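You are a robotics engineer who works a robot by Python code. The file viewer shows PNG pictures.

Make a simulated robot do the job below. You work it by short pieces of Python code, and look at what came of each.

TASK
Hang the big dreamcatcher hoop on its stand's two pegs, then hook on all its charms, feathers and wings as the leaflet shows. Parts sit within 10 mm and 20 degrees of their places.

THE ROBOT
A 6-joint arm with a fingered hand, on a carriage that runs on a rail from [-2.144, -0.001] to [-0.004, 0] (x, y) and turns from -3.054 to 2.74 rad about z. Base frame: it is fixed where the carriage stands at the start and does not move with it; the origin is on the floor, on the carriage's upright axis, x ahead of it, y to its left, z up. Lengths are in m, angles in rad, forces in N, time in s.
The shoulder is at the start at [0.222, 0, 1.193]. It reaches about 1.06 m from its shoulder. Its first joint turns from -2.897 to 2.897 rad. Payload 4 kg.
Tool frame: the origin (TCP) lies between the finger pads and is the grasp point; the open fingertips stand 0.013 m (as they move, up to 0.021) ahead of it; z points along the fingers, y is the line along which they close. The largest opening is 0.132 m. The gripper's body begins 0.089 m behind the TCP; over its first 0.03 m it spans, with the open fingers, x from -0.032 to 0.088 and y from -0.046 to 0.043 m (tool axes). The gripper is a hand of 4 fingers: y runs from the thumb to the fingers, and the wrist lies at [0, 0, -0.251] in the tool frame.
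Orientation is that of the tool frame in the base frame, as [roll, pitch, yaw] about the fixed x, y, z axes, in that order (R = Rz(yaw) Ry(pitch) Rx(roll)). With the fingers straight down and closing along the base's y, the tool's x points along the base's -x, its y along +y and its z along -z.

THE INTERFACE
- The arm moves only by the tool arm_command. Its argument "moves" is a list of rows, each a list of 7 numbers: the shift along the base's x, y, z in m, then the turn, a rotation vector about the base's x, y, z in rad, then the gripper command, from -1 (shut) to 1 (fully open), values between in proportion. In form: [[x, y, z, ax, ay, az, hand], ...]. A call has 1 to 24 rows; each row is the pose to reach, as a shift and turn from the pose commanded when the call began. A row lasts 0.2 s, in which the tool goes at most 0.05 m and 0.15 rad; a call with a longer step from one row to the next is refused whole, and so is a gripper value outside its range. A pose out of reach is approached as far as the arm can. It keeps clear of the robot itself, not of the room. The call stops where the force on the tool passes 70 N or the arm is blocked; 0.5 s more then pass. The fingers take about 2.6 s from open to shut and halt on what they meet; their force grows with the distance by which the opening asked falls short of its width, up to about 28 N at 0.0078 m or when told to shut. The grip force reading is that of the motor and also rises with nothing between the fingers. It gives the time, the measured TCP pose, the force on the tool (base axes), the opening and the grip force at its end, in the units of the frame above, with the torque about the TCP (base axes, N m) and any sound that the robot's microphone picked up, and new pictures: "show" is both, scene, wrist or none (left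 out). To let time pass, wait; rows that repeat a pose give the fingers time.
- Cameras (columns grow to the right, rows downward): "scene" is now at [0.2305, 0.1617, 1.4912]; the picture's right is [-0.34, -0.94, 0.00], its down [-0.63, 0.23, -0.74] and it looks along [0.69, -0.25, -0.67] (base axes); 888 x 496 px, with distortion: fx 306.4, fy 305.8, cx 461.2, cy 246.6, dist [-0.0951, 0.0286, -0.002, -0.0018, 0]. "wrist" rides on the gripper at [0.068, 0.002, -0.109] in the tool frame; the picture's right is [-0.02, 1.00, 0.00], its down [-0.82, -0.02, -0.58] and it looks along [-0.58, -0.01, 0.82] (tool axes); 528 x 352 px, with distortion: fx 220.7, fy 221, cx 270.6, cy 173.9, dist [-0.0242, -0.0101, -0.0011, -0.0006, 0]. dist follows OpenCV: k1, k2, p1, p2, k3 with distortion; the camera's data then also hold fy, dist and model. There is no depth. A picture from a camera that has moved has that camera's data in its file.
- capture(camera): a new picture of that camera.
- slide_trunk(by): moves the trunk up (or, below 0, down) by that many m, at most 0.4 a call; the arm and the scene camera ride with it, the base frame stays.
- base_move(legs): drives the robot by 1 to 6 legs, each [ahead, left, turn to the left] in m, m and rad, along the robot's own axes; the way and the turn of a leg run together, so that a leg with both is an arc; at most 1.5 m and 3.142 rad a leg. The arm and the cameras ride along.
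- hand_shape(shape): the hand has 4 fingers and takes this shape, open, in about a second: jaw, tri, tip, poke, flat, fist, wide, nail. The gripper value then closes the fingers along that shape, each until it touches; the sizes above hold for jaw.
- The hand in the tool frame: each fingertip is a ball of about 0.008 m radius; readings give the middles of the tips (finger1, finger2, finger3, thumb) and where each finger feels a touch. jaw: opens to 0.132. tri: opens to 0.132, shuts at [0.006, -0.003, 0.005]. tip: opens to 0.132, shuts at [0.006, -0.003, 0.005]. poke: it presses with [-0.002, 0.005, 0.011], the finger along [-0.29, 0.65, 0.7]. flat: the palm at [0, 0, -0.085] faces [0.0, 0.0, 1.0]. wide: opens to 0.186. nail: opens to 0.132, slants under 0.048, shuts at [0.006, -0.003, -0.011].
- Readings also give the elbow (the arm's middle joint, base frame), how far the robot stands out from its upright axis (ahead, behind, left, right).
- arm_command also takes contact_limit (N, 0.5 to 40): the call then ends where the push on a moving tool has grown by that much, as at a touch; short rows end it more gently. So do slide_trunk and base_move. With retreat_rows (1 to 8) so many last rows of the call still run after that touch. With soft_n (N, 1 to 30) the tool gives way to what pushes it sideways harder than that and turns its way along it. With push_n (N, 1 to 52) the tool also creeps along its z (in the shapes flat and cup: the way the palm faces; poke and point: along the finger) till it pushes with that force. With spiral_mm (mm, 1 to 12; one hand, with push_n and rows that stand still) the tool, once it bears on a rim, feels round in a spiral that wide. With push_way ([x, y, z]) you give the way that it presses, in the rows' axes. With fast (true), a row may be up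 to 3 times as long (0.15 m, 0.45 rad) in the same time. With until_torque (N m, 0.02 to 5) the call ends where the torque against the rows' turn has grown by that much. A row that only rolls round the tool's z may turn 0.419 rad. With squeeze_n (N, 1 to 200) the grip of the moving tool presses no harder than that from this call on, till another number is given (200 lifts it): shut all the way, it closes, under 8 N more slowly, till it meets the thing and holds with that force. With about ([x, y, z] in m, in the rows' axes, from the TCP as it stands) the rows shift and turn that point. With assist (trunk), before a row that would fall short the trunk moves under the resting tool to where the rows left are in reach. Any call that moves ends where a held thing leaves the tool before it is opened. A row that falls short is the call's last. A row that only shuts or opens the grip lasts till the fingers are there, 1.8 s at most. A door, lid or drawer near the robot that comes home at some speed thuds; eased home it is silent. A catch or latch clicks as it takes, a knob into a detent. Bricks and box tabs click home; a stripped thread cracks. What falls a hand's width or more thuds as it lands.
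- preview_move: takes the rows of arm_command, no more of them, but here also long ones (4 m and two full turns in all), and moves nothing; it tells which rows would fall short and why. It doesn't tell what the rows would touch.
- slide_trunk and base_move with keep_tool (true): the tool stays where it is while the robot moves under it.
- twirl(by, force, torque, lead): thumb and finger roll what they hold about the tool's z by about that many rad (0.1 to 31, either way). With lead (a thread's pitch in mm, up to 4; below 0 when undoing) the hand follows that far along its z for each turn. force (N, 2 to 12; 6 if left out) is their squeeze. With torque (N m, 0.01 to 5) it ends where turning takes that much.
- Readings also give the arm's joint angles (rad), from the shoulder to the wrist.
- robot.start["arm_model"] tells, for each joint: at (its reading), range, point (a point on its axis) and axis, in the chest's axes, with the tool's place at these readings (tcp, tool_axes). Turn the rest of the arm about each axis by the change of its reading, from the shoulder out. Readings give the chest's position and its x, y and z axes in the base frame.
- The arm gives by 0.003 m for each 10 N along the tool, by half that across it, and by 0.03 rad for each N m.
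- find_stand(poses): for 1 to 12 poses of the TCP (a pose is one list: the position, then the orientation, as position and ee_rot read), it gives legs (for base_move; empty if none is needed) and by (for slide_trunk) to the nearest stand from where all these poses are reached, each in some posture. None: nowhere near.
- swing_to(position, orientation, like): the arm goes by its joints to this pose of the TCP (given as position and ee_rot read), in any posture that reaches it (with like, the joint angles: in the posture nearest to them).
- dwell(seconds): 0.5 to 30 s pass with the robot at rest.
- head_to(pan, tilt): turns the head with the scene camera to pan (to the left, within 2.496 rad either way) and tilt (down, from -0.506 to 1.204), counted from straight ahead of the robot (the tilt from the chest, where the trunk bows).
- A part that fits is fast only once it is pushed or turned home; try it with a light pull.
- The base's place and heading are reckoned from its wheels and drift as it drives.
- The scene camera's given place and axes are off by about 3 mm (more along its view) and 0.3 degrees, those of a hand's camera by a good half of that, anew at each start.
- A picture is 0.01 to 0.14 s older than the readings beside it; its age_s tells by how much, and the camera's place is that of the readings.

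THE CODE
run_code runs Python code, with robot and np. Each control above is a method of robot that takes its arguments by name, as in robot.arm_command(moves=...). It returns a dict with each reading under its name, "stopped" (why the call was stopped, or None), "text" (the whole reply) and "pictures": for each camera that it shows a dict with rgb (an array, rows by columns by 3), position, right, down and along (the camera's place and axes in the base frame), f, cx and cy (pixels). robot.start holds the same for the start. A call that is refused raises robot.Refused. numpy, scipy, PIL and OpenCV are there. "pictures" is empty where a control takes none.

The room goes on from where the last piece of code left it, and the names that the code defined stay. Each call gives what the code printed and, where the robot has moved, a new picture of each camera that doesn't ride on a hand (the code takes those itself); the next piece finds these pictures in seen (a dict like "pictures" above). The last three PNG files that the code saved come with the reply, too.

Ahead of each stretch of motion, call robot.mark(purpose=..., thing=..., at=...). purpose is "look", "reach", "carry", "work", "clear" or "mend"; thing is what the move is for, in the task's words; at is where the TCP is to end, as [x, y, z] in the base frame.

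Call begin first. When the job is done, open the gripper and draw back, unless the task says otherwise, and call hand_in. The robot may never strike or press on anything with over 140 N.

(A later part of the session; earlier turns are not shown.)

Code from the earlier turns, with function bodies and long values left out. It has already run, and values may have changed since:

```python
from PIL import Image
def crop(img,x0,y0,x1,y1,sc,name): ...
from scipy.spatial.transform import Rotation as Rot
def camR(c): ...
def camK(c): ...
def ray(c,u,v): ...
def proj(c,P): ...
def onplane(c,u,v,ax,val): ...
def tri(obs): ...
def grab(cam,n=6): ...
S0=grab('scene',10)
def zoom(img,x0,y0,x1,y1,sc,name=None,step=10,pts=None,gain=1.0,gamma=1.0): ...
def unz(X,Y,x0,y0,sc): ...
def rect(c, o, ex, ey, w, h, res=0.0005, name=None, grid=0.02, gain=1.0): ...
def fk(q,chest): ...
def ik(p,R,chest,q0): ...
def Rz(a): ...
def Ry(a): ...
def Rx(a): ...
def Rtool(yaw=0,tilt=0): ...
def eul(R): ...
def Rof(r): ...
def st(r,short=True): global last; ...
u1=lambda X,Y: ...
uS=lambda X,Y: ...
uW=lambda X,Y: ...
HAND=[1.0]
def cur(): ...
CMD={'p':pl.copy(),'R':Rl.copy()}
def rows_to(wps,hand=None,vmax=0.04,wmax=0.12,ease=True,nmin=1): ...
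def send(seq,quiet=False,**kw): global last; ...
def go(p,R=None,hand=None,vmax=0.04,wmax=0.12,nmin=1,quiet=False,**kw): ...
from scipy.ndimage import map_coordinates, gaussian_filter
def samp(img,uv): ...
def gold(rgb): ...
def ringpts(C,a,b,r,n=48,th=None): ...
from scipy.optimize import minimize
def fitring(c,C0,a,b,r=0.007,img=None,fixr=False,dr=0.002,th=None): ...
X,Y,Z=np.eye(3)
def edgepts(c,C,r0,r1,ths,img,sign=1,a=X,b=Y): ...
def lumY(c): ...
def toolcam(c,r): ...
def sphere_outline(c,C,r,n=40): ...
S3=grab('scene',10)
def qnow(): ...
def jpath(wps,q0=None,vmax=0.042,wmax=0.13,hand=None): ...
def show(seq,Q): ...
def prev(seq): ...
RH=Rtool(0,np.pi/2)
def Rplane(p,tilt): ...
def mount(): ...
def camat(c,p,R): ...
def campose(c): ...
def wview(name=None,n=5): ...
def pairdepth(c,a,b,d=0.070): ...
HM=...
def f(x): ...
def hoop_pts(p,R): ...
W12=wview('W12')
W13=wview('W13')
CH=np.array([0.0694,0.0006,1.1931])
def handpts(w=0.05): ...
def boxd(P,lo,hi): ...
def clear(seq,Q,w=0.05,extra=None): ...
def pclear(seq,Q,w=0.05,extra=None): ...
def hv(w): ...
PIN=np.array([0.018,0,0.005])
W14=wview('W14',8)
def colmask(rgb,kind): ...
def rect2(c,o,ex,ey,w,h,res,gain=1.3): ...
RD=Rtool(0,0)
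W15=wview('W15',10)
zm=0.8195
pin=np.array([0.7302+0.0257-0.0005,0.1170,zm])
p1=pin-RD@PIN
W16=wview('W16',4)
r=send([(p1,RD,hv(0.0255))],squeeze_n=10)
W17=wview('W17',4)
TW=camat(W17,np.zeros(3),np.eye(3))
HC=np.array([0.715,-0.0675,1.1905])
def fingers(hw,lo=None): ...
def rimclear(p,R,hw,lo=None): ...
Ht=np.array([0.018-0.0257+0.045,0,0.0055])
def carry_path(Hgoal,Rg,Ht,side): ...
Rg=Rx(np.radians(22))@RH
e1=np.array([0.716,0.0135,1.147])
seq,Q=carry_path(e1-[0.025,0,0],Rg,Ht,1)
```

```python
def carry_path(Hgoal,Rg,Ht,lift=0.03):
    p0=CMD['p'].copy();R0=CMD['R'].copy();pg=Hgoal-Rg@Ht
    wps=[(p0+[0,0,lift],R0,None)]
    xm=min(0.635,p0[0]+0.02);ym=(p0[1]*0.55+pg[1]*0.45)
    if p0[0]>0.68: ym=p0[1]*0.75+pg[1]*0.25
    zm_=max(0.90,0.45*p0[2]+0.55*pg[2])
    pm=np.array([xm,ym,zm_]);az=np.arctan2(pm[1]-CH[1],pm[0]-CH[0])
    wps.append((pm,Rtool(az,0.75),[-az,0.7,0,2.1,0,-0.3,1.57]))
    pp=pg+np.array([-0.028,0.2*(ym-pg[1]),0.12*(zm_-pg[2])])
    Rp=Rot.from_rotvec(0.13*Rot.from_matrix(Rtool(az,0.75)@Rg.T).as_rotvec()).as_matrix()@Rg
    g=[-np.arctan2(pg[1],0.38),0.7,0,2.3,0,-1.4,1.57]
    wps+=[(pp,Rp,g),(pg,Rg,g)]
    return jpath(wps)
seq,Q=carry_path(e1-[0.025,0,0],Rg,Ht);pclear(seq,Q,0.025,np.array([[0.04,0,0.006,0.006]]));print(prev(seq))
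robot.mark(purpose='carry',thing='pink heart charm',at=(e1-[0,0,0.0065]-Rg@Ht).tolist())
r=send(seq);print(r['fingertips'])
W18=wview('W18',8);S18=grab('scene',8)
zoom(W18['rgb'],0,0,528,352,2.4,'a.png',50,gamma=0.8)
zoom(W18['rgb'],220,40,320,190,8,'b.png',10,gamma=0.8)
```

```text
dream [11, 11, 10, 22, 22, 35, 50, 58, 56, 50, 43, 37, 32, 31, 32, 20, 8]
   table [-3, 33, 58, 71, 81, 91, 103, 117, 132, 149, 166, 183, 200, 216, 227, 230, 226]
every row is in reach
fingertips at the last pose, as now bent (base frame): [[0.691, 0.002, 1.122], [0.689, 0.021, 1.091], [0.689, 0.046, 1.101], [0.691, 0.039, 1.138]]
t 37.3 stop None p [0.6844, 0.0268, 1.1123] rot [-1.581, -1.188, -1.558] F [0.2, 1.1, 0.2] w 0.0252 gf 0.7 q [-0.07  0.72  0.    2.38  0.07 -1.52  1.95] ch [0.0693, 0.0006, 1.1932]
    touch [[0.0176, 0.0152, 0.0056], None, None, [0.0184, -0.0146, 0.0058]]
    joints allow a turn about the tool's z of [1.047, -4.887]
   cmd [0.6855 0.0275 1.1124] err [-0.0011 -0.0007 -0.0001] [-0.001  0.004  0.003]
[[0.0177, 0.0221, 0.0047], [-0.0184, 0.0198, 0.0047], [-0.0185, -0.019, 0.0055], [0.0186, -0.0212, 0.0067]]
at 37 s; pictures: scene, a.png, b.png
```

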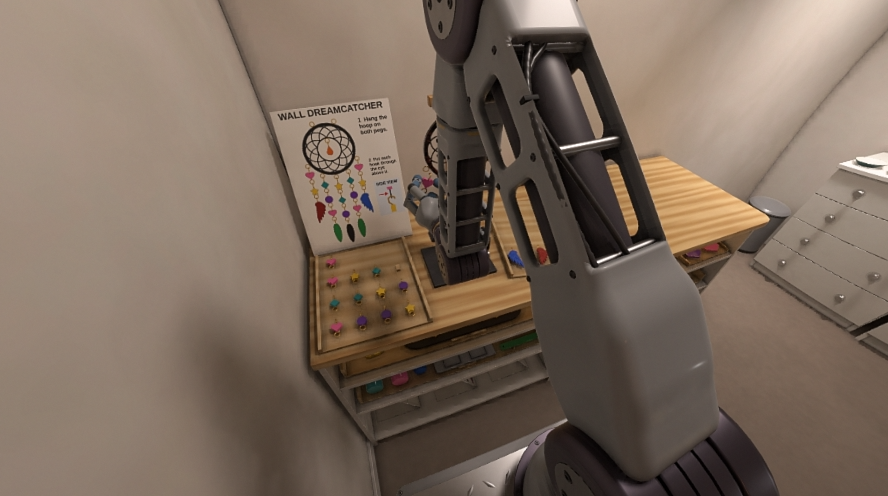

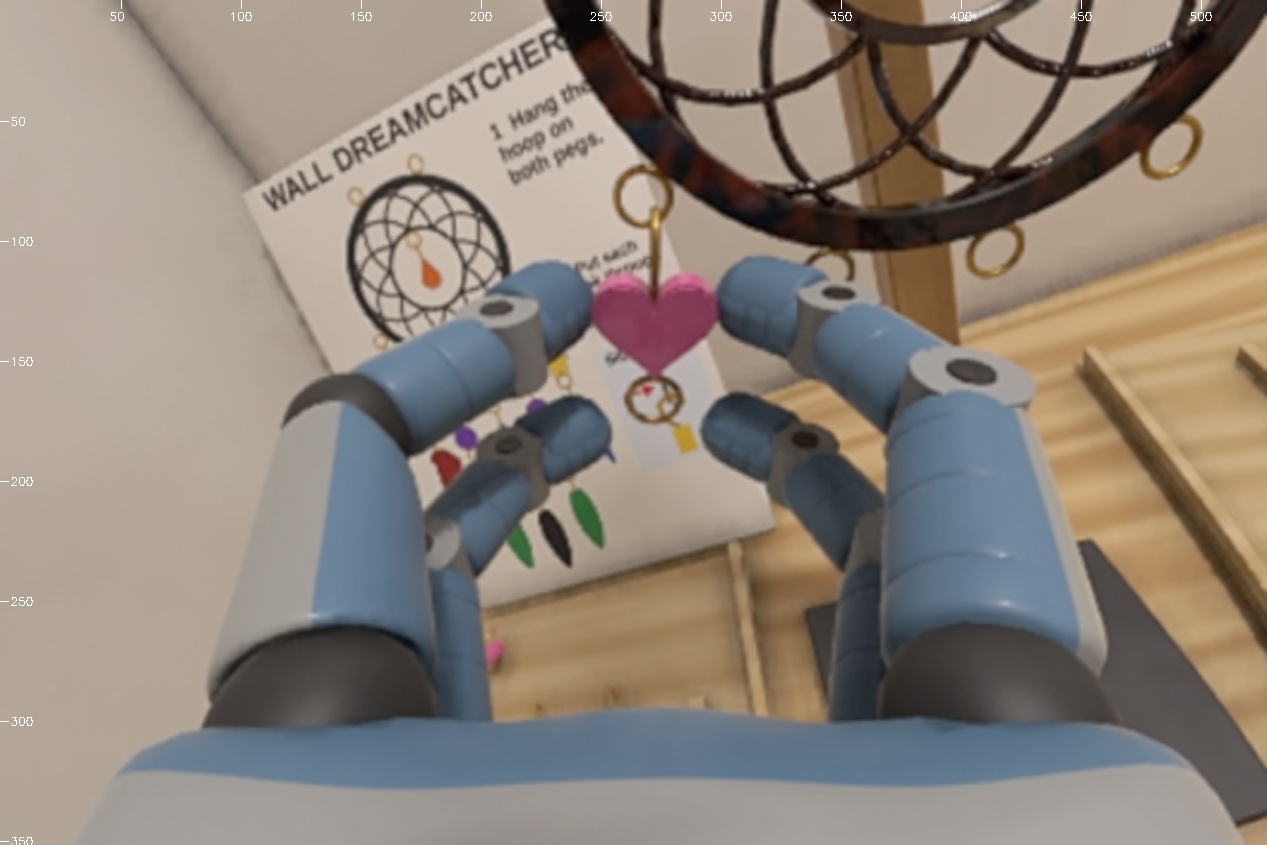

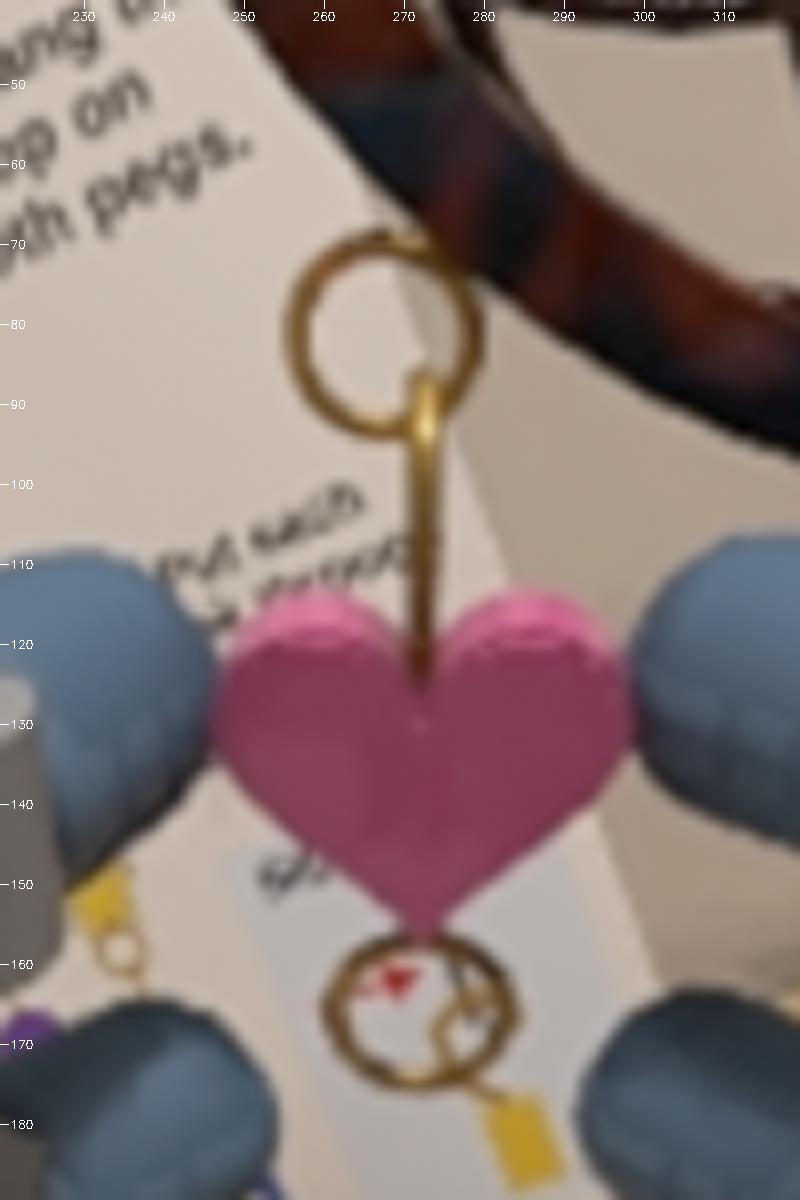

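```python
def ridge_score(img,c,C,a,b,r,dr,th=None):
    # img: float rgb; thin gold wire: differs from both sides
    def S(rr): uv=proj(c,ringpts(C,a,b,rr,40,th)); return np.stack([samp(img[...,k],uv) for k in range(3)],1)
    m,o,i=S(r),S(r+dr),S(r-dr)
    def g(x): return (x[:,0]+x[:,1])/2/(x[:,2]+25)
    s=np.minimum(g(m)-g(o),g(m)-g(i))
    return np.tanh(s/0.35).mean()
def fiteye(c,C0,a,b,r=0.0065,rng=5,th=None,fixr=False):
    img=gaussian_filter(c['rgb'].astype(np.float32),(0.5,0.5,0));a=np.array(a,float);b=np.array(b,float);C0=np.array(C0,float)
    f=lambda x:-ridge_score(img,c,C0+1e-3*(x[0]*a+x[1]*b),a,b,r+(0 if fixr else 1e-3*np.clip(x[2],-0.7,0.7)),0.0019,th)
    g=np.arange(-rng,rng+.1,0.8);best=min((f([i,j,0]),i,j) for i in g for j in g)
    x0=np.array([best[1],best[2],0.]);s=minimize(f,x0,method='Nelder-Mead',options=dict(initial_simplex=np.vstack([x0,x0+0.3*np.eye(3)]),xatol=0.01,fatol=1e-4))
    return C0+1e-3*(s.x[0]*a+s.x[1]*b),r+(0 if fixr else 1e-3*np.clip(s.x[2],-0.7,0.7)),-s.fun
def hookline(n=1):
    # (u,d) of the wire's middle, u from the charm's eye centre, d towards the back
    t=np.radians(np.linspace(-90,80,18));arc=np.c_[0.0418+0.0053*np.cos(t),0.0053*np.sin(t)]
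    return np.vstack([[[0.033,-0.001],[0.0357,-0.0035],[0.0385,-0.0055]],arc])
def hookpts(H,Rc):  # H: point u=45mm; Rc columns: up, side, back
    L=hookline();return H+(L[:,:1]-0.045)*Rc[:,0]+L[:,1:]*Rc[:,2]
def fithook(c,H0,Rc=np.eye(3),rng=3.0):
    """c: camera in tool frame; returns H in tool frame, moved along charm up/side"""
    img=gaussian_filter(c['rgb'].astype(np.float32),(0.4,0.4,0));G=(img[...,0]+img[...,1])/2/(img[...,2]+25)
    def ridge(P):
        m=samp(G,proj(c,P));return np.minimum(m-samp(G,proj(c,P+0.0019*Rc[:,1])),m-samp(G,proj(c,P-0.0019*Rc[:,1])))
    ys=np.arange(-rng,rng+.01,0.1)*1e-3;sc=[np.tanh(ridge(hookpts(H0+y*Rc[:,1],Rc)[2:10])/0.5).mean() for y in ys]
    sc=gaussian_filter(np.array(sc),2);H=H0+ys[np.argmax(sc)]*Rc[:,1]
    us=np.arange(-6,9,0.1)*1e-3;pr=ridge(H+us[:,None]*Rc[:,0]);pr=np.tanh(pr/0.4)
    st_=[pr[max(0,i-20):i].mean()-pr[i:i+15].mean() for i in range(20,len(us)-15)];utop=us[20+int(np.argmax(st_))]
    # silhouette top -> arc centre
    Pt=H+utop*Rc[:,0];d=Pt-c['position'];d/=np.linalg.norm(d);cs=np.sqrt(1-(d@Rc[:,0])**2)
    return Pt-(0.0063/cs-0.0032)*Rc[:,0],sc.max(),max(st_)
def tcam(c): return camat(c,np.zeros(3),np.eye(3))
def measure(c,Ht,eye0,Rc=np.eye(3),own=True,name='a.png',rng=6,th=None,box=(225,45,320,185),sc=8):
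    T=tcam(c);H,s1,s2=fithook(T,Ht,Rc);pts=[]
    print('hook',H,'dH mm',((H-Ht)*1e3).round(1),'scores',round(s1,2),round(s2,2))
    if own:
        Ce,re,se=fiteye(T,Ht-0.045*Rc[:,0],Rc[:,0],Rc[:,1],rng=3);print('own eye',Ce,round(re,4),round(se,2),'len',round(np.linalg.norm(H-Ce),4))
        pts+=[(*q,(0,255,255)) for q in proj(T,ringpts(Ce,Rc[:,0],Rc[:,1],re,24))]
    pts+=[(*q,(255,0,0)) for q in proj(T,hookpts(H,Rc))]
    E_=None
    if eye0 is not None:
        E_,re,se=fiteye(c,eye0,Y,Z,rng=rng,th=th);print('target eye',E_,round(re,4),round(se,2),'shift mm',((E_-eye0)*1e3).round(1))
        pts+=[(*q,(0,255,0)) for q in proj(c,ringpts(E_,Y,Z,re,24))]
        Hw=c['p']+c['R']@H;print('eye-hook mm',((E_-Hw)*1e3).round(1))
    if name: Image.fromarray(np.hstack([zoom(c['rgb'],*box,sc,None,10,gamma=0.8),zoom(c['rgb'],*box,sc,None,10,pts=pts,gamma=0.8)])).save(name)
    return H,E_
H,Ee=measure(W18,Ht,e1)
for k in('e3','e4'):
    P=HC+[0.001,HM[k][1],HM[k][0]];print(k,fiteye(W18,P,Y,Z))
```

```text
hook [0.0333 0.0018 0.0055] dH mm [-4.   1.8  0. ] scores 0.58 0.41
own eye [-0.007   0.0008  0.0055] 0.0063 0.31 len 0.0402
target eye [0.716  0.0143 1.1471] 0.0065 0.63 shift mm [0.  0.8 0.1]
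eye-hook mm [25.9  1.1  4.5]
e3 (array([ 0.716 , -0.0675,  1.0973]), np.float64(0.006415757906696334), np.float64(0.5357232689857483))
e4 (array([ 0.716 , -0.1118,  1.1075]), np.float64(0.006452895459244527), np.float64(0.5100340843200684))
at 37 s; pictures: a.png
```

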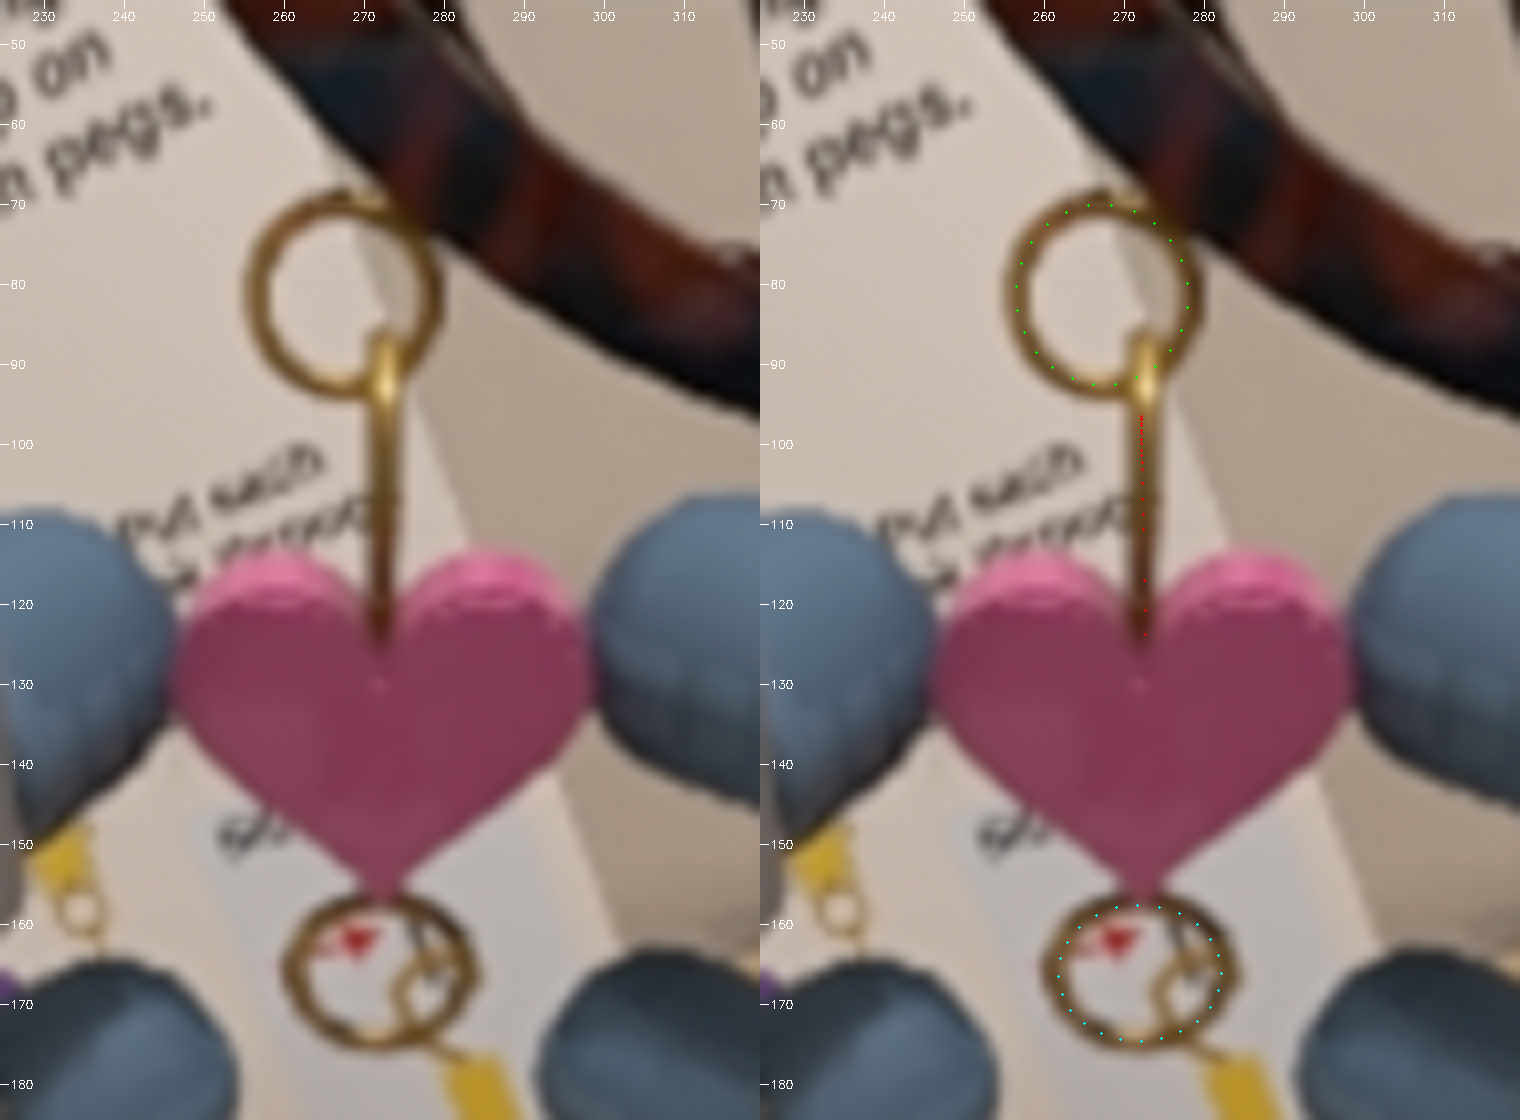

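```python
def fithook(c,H0,Rc=np.eye(3),rng=3.0,vtop=None):
    img=gaussian_filter(c['rgb'].astype(np.float32),(0.4,0.4,0));G=(img[...,0]+img[...,1])/2/(img[...,2]+25)
    def ridge(P):
        m=samp(G,proj(c,P));return np.minimum(m-samp(G,proj(c,P+0.0019*Rc[:,1])),m-samp(G,proj(c,P-0.0019*Rc[:,1])))
    ys=np.arange(-rng,rng+.01,0.1)*1e-3;sc=[np.tanh(ridge(hookpts(H0+y*Rc[:,1],Rc)[2:10])/0.5).mean() for y in ys]
    sc=gaussian_filter(np.array(sc),2);H=H0+ys[np.argmax(sc)]*Rc[:,1]
    us=np.arange(-1,7.5,0.05)*1e-3;P=H+us[:,None]*Rc[:,0];uv=proj(c,P)
    if vtop is None:
        g=samp(G,uv);st_=np.array([g[i-14:i].mean()-g[i:i+14].mean() for i in range(14,len(us)-14)]);i=14+int(np.argmax(st_));s2=st_.max()
    else: i=int(np.argmin(np.abs(uv[:,1]-vtop)));s2=9
    Pt=P[i];d=Pt-c['position'];d/=np.linalg.norm(d);cs=np.sqrt(1-(d@Rc[:,0])**2)
    print('  top px',uv[i].round(1))
    return Pt-(0.0063/cs-0.0032)*Rc[:,0],sc.max(),s2
H,Ee=measure(W18,Ht,e1,name=None)
def target_for(c,H,Ee,R,dx=0,dz=0):
    # commanded TCP that puts H at the eye (+dx,+dz), corrected by this view's offset from its command
    p=Ee+[dx,0,dz]-c['R']@H
    return c['p_cmd']+(p-c['p'])+(c['R_cmd']-R)@H
pt=target_for(W18,H,Ee,Rg,-0.0105)
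r=send([(p,R,hv(0.022)) for p,R,h in rows_to([(pt,Rg)],vmax=0.006)],squeeze_n=8)
print(r['fingertips'])
W19=wview('W19',8)
H,Ee2=measure(W19,H,Ee,box=(235,55,310,185))
```

```text
top px [271.9  86.5]
hook [0.0372 0.0018 0.0055] dH mm [-0.1  1.8  0. ] scores 0.58 0.27
own eye [-0.007   0.0008  0.0055] 0.0063 0.31 len 0.0442
target eye [0.716  0.0143 1.1471] 0.0065 0.63 shift mm [0.  0.8 0.1]
eye-hook mm [25.9  2.6  0.8]
t 38.6 stop None p [0.701, 0.03, 1.1124] rot [-1.574, -1.189, -1.565] F [-0.3, -1.7, -1.0] w 0.0224 gf 2.4 q [-0.08  0.72  0.    2.34  0.08 -1.49  1.94] ch [0.0694, 0.0006, 1.1931]
    touch [[0.0169, 0.0147, 0.0048], None, None, [0.0188, -0.0139, 0.0052]]
    joints allow a turn about the tool's z of [1.047, -4.887]
   cmd [0.7009 0.0301 1.1132] err [ 0.0001 -0.0001 -0.0008] [-0.002  0.001  0.003]
[[0.0183, 0.0213, 0.0048], [-0.0178, 0.0132, 0.0034], [-0.0175, -0.0139, 0.003], [0.0194, -0.02, 0.0049]]
  top px [272.6  86.9]
hook [0.037  0.0021 0.0055] dH mm [-0.2  0.3  0. ] scores 0.59 0.21
own eye [-0.0072  0.0002  0.0055] 0.0063 0.3 len 0.0443
target eye [0.716  0.0139 1.1465] 0.0064 0.55 shift mm [ 0.  -0.4 -0.6]
eye-hook mm [ 8.9 -0.5  0.5]
at 39 s; pictures: scene, a.png
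```

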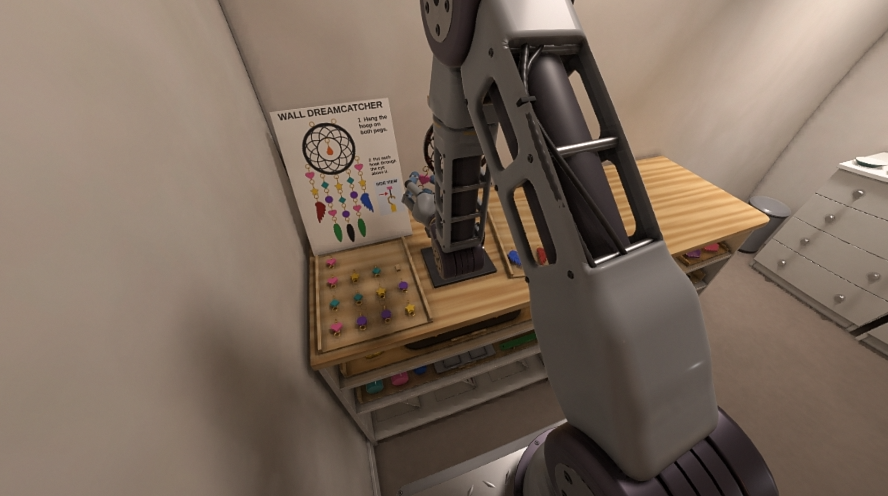

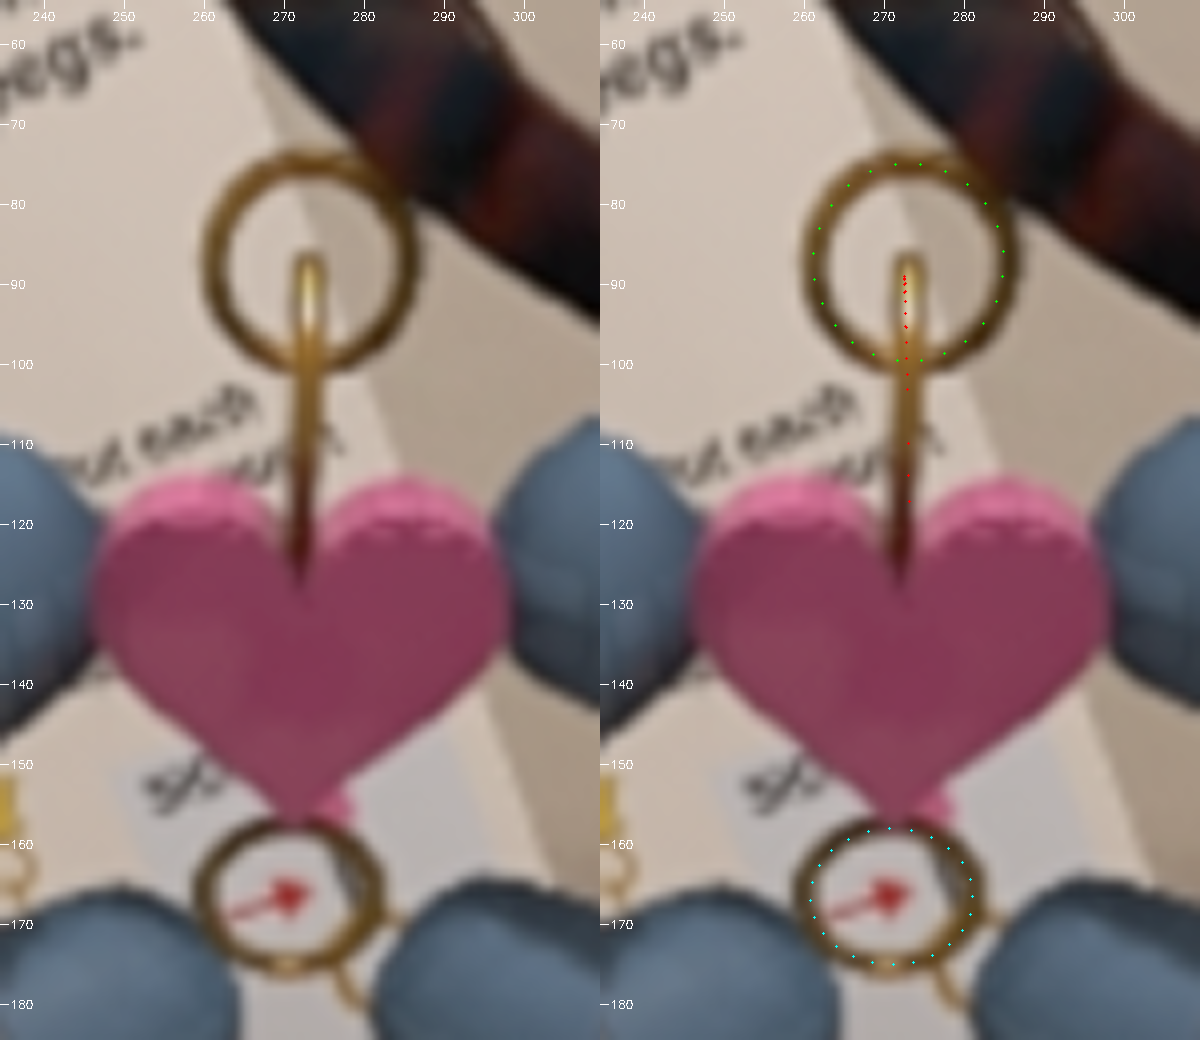

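```python
p0=CMD['p'].copy();h=HAND[0]
seq=[(p0+np.array(d)*1e-3,Rg,h) for d in[(3,-0.3,0.2),(6.5,-0.4,0.2),(9,-0.4,-0.3),(9.2,-0.4,-3),(9.2,-0.4,-5.8)]]
r=send(seq)
W20=wview('W20',8)
H2,Ee3=measure(W20,H,Ee2,box=(235,55,310,185))
```

```text
t 40.1 stop None p [0.7085, 0.0299, 1.1077] rot [-1.574, -1.189, -1.565] F [-1.0, -0.4, -0.2] w 0.0237 gf 6.1 q [-0.08  0.74  0.    2.31  0.08 -1.48  1.94] ch [0.0694, 0.0005, 1.1931]
    touch [[0.017, 0.0148, 0.0053], None, None, [0.0187, -0.014, 0.0055]]
    joints allow a turn about the tool's z of [1.047, -4.887]
   cmd [0.7101 0.0297 1.1074] err [-0.0016  0.0002  0.0003] [-0.002  0.001  0.003]
  top px [272.6  87.2]
hook [0.0369 0.0021 0.0055] dH mm [-0.1  0.   0. ] scores 0.57 0.23
own eye [-0.0071 -0.0003  0.0055] 0.0064 0.35 len 0.0441
target eye [0.716  0.0135 1.1461] 0.0065 0.73 shift mm [ 0.  -0.4 -0.4]
eye-hook mm [ 1.  -0.7  4.8]
at 40 s; pictures: scene, a.png
```

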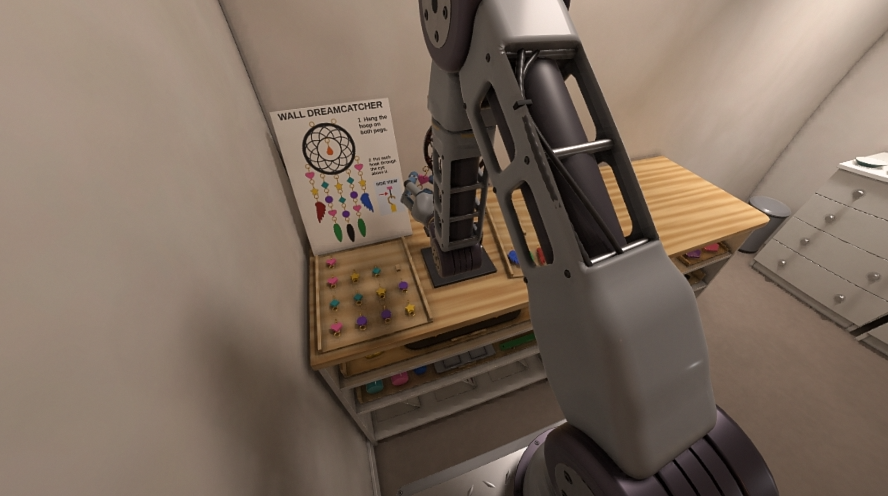

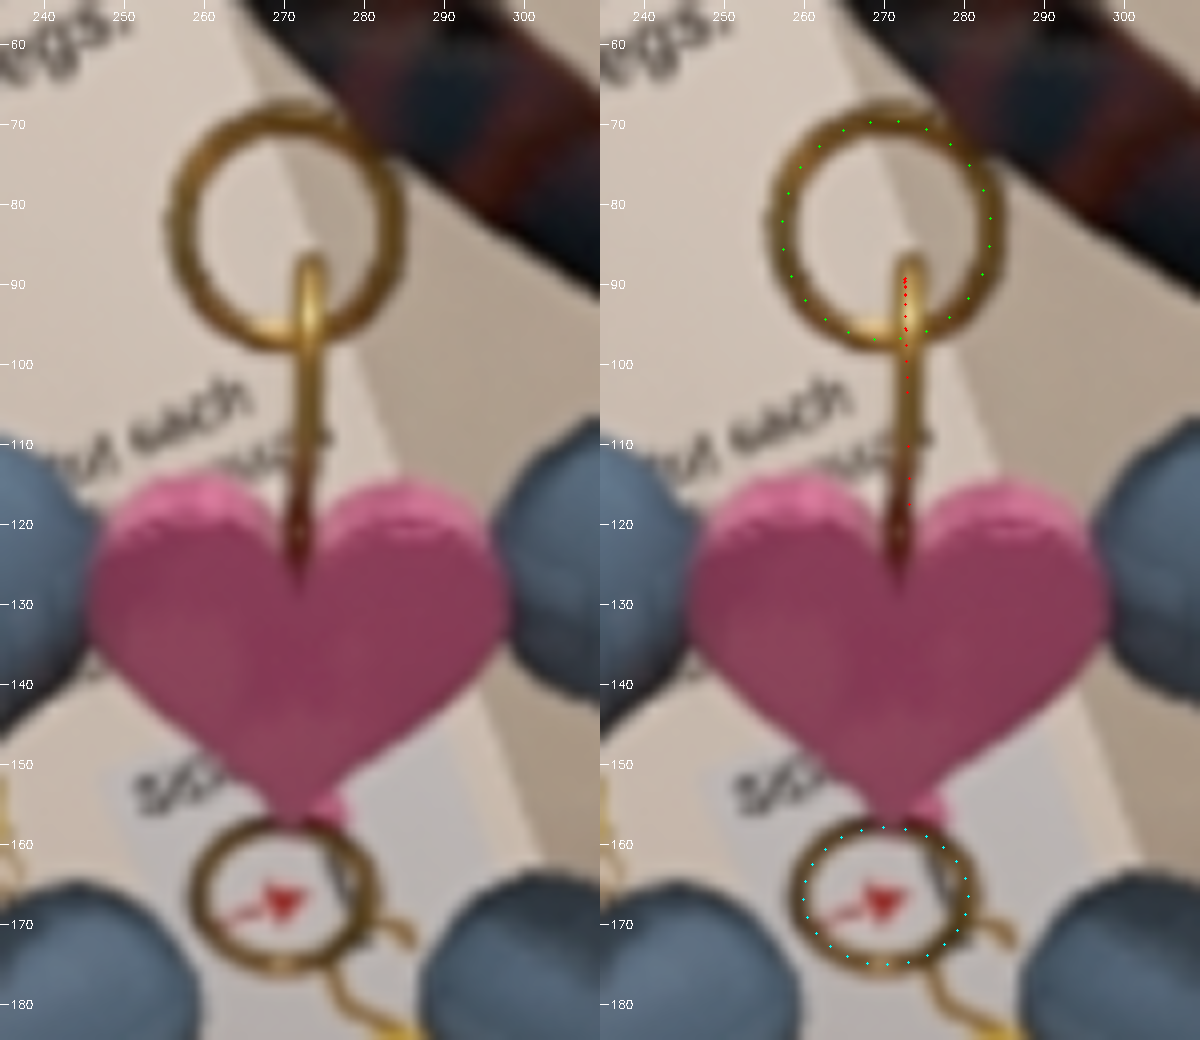

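```python
def about(p,R,Ht_,R2): return p+R@Ht_-R2@Ht_
p0=CMD['p'].copy();R2=Rx(np.radians(16))@RH
p1=about(p0,Rg,H+[0.002,0,0],R2)+[0.0006,-0.0004,-0.0016]
robot.mark(purpose='clear',thing='pink heart charm',at=(p1-[0.04,0,0]).tolist())
r=send([(p1,R2,HAND[0]),(p1,R2,hv(0.035))])
W21=wview('W21',2)
r=send([(p1+np.array(d)*1e-3,R2,hv(0.035)) for d in[(-3,0,0),(-9,0,0),(-19,0,-1),(-31,0,-3),(-40,0,-5)]])
W22=wview('W22',2)
Image.fromarray(np.hstack([zoom(W21['rgb'],190,30,370,210,4,None,20,gamma=0.8),zoom(W22['rgb'],190,30,370,210,4,None,20,gamma=0.8)])).save('a.png')
```

```text
t 41.8 stop None p [0.7114, 0.0256, 1.1059] rot [-1.556, -1.292, -1.586] F [0.4, 0.3, -0.7] w 0.035 gf 0.1 q [-0.07  0.75  0.    2.3   0.06 -1.49  1.84] ch [0.0694, 0.0006, 1.1931]
    joints allow a turn about the tool's z of [1.047, -4.712]
   cmd [0.7107 0.0255 1.1043] err [0.0007 0.0001 0.0016] [-0.    -0.004 -0.001]
t 43.3 stop None p [0.6714, 0.0259, 1.0986] rot [-1.56, -1.292, -1.58] F [0.3, -0.5, -0.6] w 0.035 gf 0.0 q [-0.07  0.75  0.    2.41  0.07 -1.59  1.85] ch [0.0695, 0.0005, 1.1931]
    joints allow a turn about the tool's z of [1.047, -4.712]
   cmd [0.6707 0.0255 1.0993] err [ 0.0007  0.0004 -0.0007] [-0.    -0.003  0.001]
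at 43 s; pictures: scene, a.png
```

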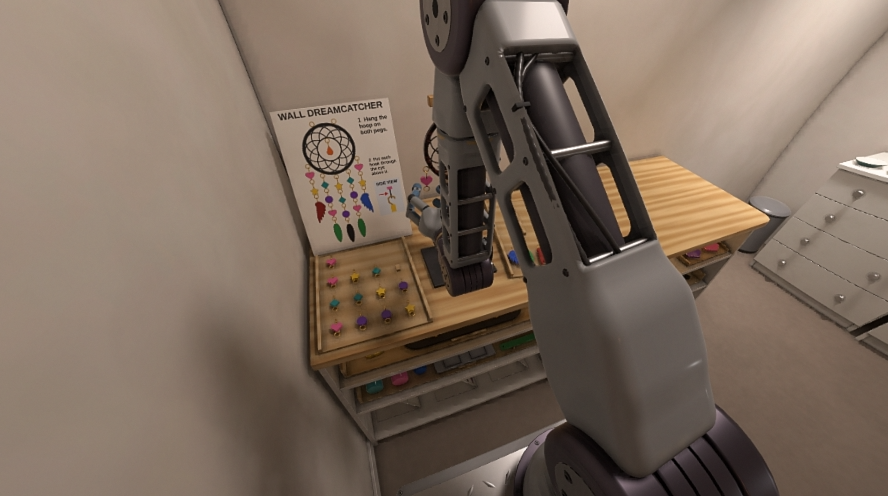

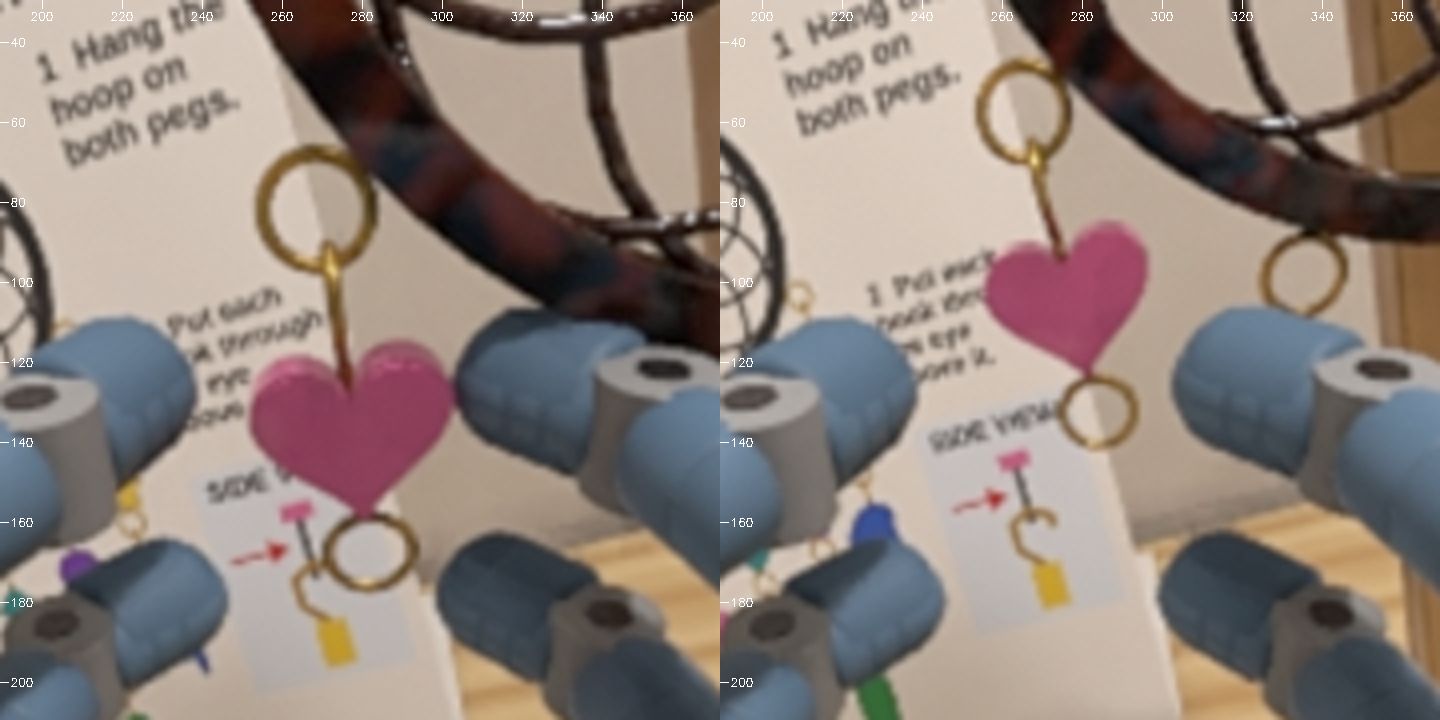

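```python
rect(W15,[0.83,0.37,0.8225],-Y,-X,0.33,0.31,0.00027,'a.png',0.02,1.3)
rect(W14,[0.88,0.39,0.8225],-Y,-X,0.35,0.36,0.0003,'b.png',0.02,1.3)
G={}
for nm,(i,j),c in[('star3',(2,2),W15),('heart3',(2,3),W15),('dia2b',(1,3),W15),('circ2',(1,0),W15),('star2',(1,1),W15),('circ1a',(0,1),W15),('star1',(0,0),W15),('heart4',(3,3),W14)]:
    P=np.array([0.7302+(i-2)*0.084,0.117+j*0.0645,zm]);C,rr,sc=fiteye(c,P,X,Y,rng=4,fixr=True);G[nm]=C;print(nm,C,(1e3*(C-P)).round(1),round(sc,2))
```

```text
star3 [0.7308 0.2454 0.8195] [ 0.6 -0.6  0. ] 0.44
heart3 [0.7305 0.3096 0.8195] [ 0.3 -0.9  0. ] 0.54
dia2b [0.6475 0.3091 0.8195] [ 1.3 -1.4  0. ] 0.02
circ2 [0.6479 0.1172 0.8195] [1.7 0.2 0. ] 0.08
star2 [0.648  0.1808 0.8195] [ 1.8 -0.7  0. ] -0.08
circ1a [0.5644 0.1811 0.8195] [ 2.2 -0.4  0. ] 0.02
star1 [0.5658 0.1172 0.8195] [3.6 0.2 0. ] 0.07
heart4 [0.813  0.3101 0.8195] [-1.2 -0.4  0. ] 0.41
at 43 s; pictures: a.png, b.png
```

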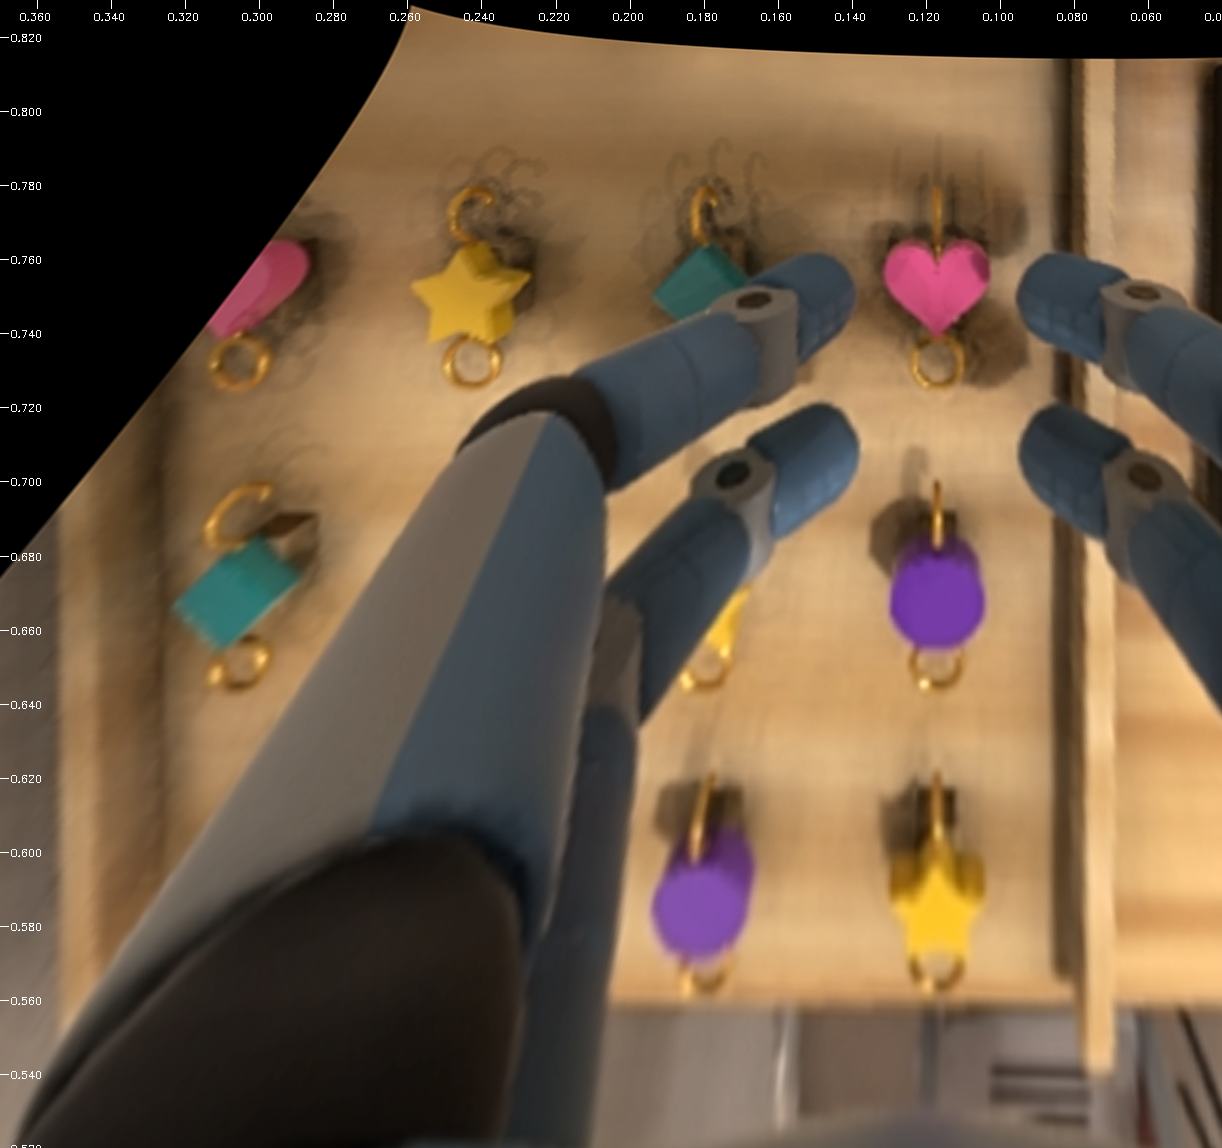

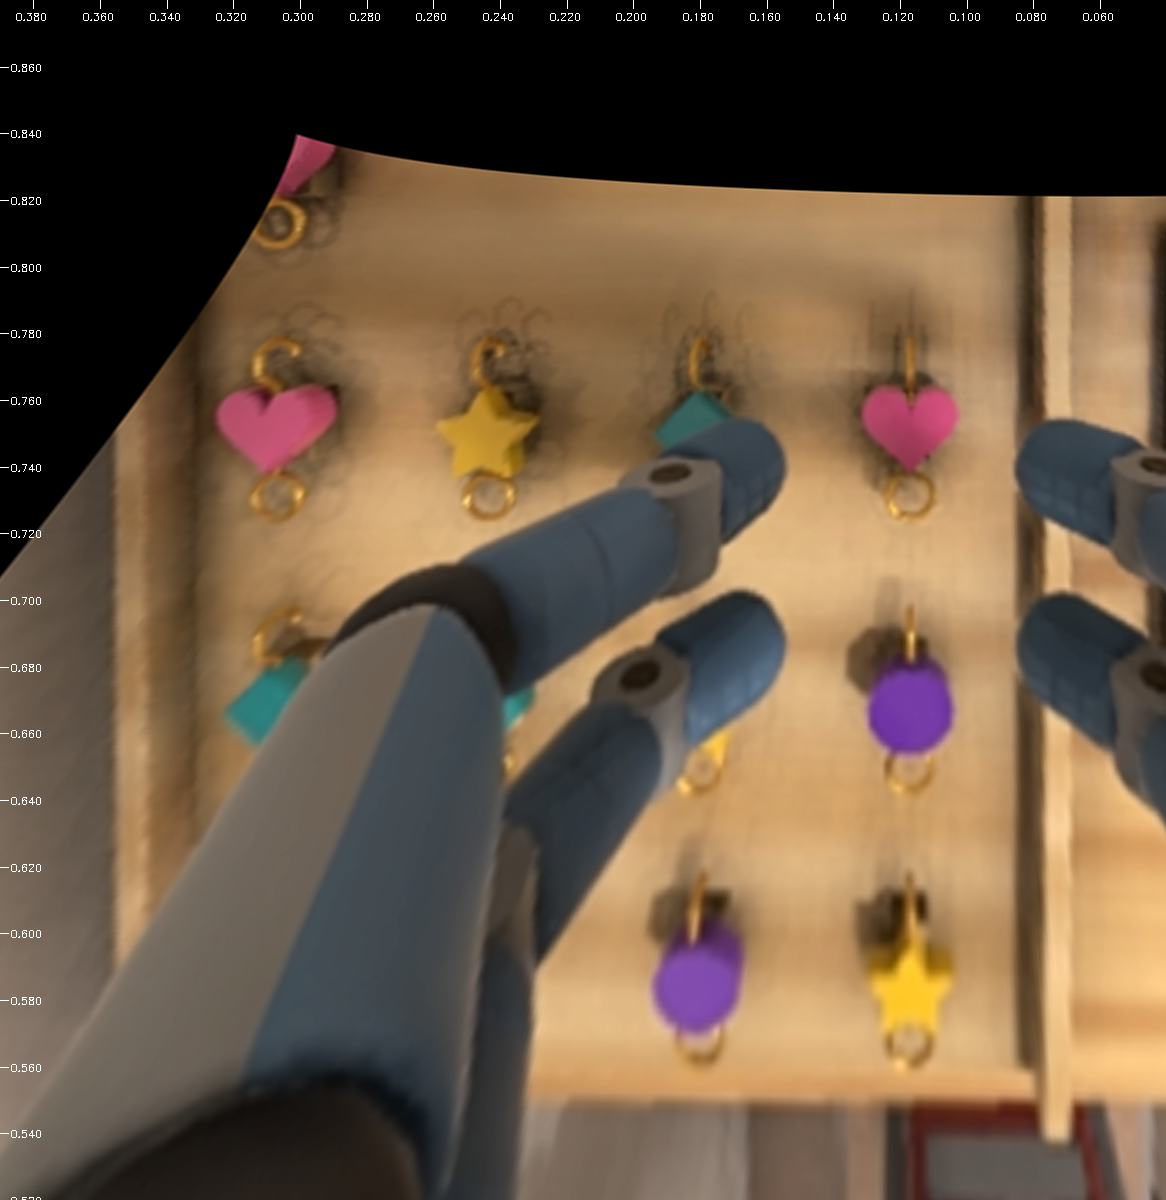

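```python
print('leaflet TR',*tri([(S0,398.7,113.7),(S3,388,97.7),(W12,216,32)]))
print('leaflet TL',*tri([(S0,262.7,131.5),(S3,271,112),(W12,59.5,42)]))
print('leaflet BR',*tri([(S0,423.5,264),(S3,411.5,234.5),(W12,232.5,233.5)]))
def grid(i,j): return np.array([0.7304+(i-2)*0.0826,0.117+j*0.0642,zm])
for dz in(0,-0.1):
  for t in(0,0.06,0.09,0.12):
    R=Rtool(0,t);p=grid(3,3)+[0.0257,0,0.001]-R@PIN
    q,e=ik(p,R,CH+[0,0,dz],[-0.4,1.4,0,0.8,0,0.9,2]);print(dz,t,q.round(2),round(e,4),'cam x',(p+R@[0.088,0,-0.109]).round(3),(p+R@[0.088,0,-0.089]).round(3))
  for t in(0,-0.2,-0.3,-0.4):
    R=Rtool(-0.2,t);p=np.array([0.63,-0.413,0.8195])-R@PIN
    q,e=ik(p,R,CH+[0,0,dz],[0.6,1.4,0,0.8,0,0.9,1]);print('  drop',dz,t,q.round(2),round(e,4))
```

```text
leaflet TR [1.0538 0.0376 1.2188] [array([-0.15, -0.32]), array([ 0.41, -0.21]), array([-0.45,  0.77])]
leaflet TL [1.0566 0.3668 1.2208] [array([ 0.89, -0.16]), array([-0.71, -0.2 ]), array([-0.13,  0.42])]
leaflet BR [0.9199 0.0418 0.7885] [array([-0.26, -0.39]), array([0.58, 0.52]), array([-0.41, -0.33])]
0 0 [-0.39  1.62  0.    0.2   0.    1.28  1.96] 0.0104 cam x [0.909 0.31  0.934] [0.909 0.31  0.914]
0 0.06 [-0.4   1.62  0.    0.2  -0.02  1.26  1.97] 0.0018 cam x [0.902 0.31  0.938] [0.903 0.31  0.919]
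0 0.09 [-0.4   1.53  0.    0.4  -0.04  1.13  1.99] 0.0 cam x [0.898 0.31  0.94 ] [0.9  0.31 0.92]
0 0.12 [-0.4   1.48  0.    0.53 -0.05  1.03  2.  ] 0.0 cam x [0.895 0.31  0.942] [0.897 0.31  0.922]
  drop 0 0 [0.65 1.14 0.   1.28 0.   0.72 1.12] 0.0
  drop 0 -0.2 [ 0.62  1.25  0.    1.03 -0.09  1.05  1.21] 0.0
  drop 0 -0.3 [ 0.6   1.33  0.    0.86 -0.12  1.23  1.23] 0.0
  drop 0 -0.4 [ 0.59  1.43  0.    0.65 -0.15  1.43  1.23] 0.0
-0.1 0 [-0.39  1.5   0.    0.2   0.    1.42  1.96] 0.0053 cam x [0.909 0.31  0.934] [0.909 0.31  0.914]
-0.1 0.06 [-0.4   1.39  0.    0.44 -0.02  1.26  1.98] 0.0 cam x [0.902 0.31  0.938] [0.903 0.31  0.919]
-0.1 0.09 [-0.4   1.33  0.    0.56 -0.04  1.17  1.99] 0.0 cam x [0.898 0.31  0.94 ] [0.9  0.31 0.92]
-0.1 0.12 [-0.4   1.29  0.    0.64 -0.05  1.09  2.  ] 0.0 cam x [0.895 0.31  0.942] [0.897 0.31  0.922]
  drop -0.1 0 [0.65 0.98 0.   1.33 0.   0.84 1.12] 0.0
  drop -0.1 -0.2 [ 0.62  1.09  0.    1.08 -0.09  1.15  1.2 ] 0.0
  drop -0.1 -0.3 [ 0.6   1.16  0.    0.94 -0.12  1.32  1.21] 0.0
  drop -0.1 -0.4 [ 0.59  1.26  0.    0.75 -0.15  1.51  1.22] 0.0
at 43 s; pictures: none, as the robot has not moved
```

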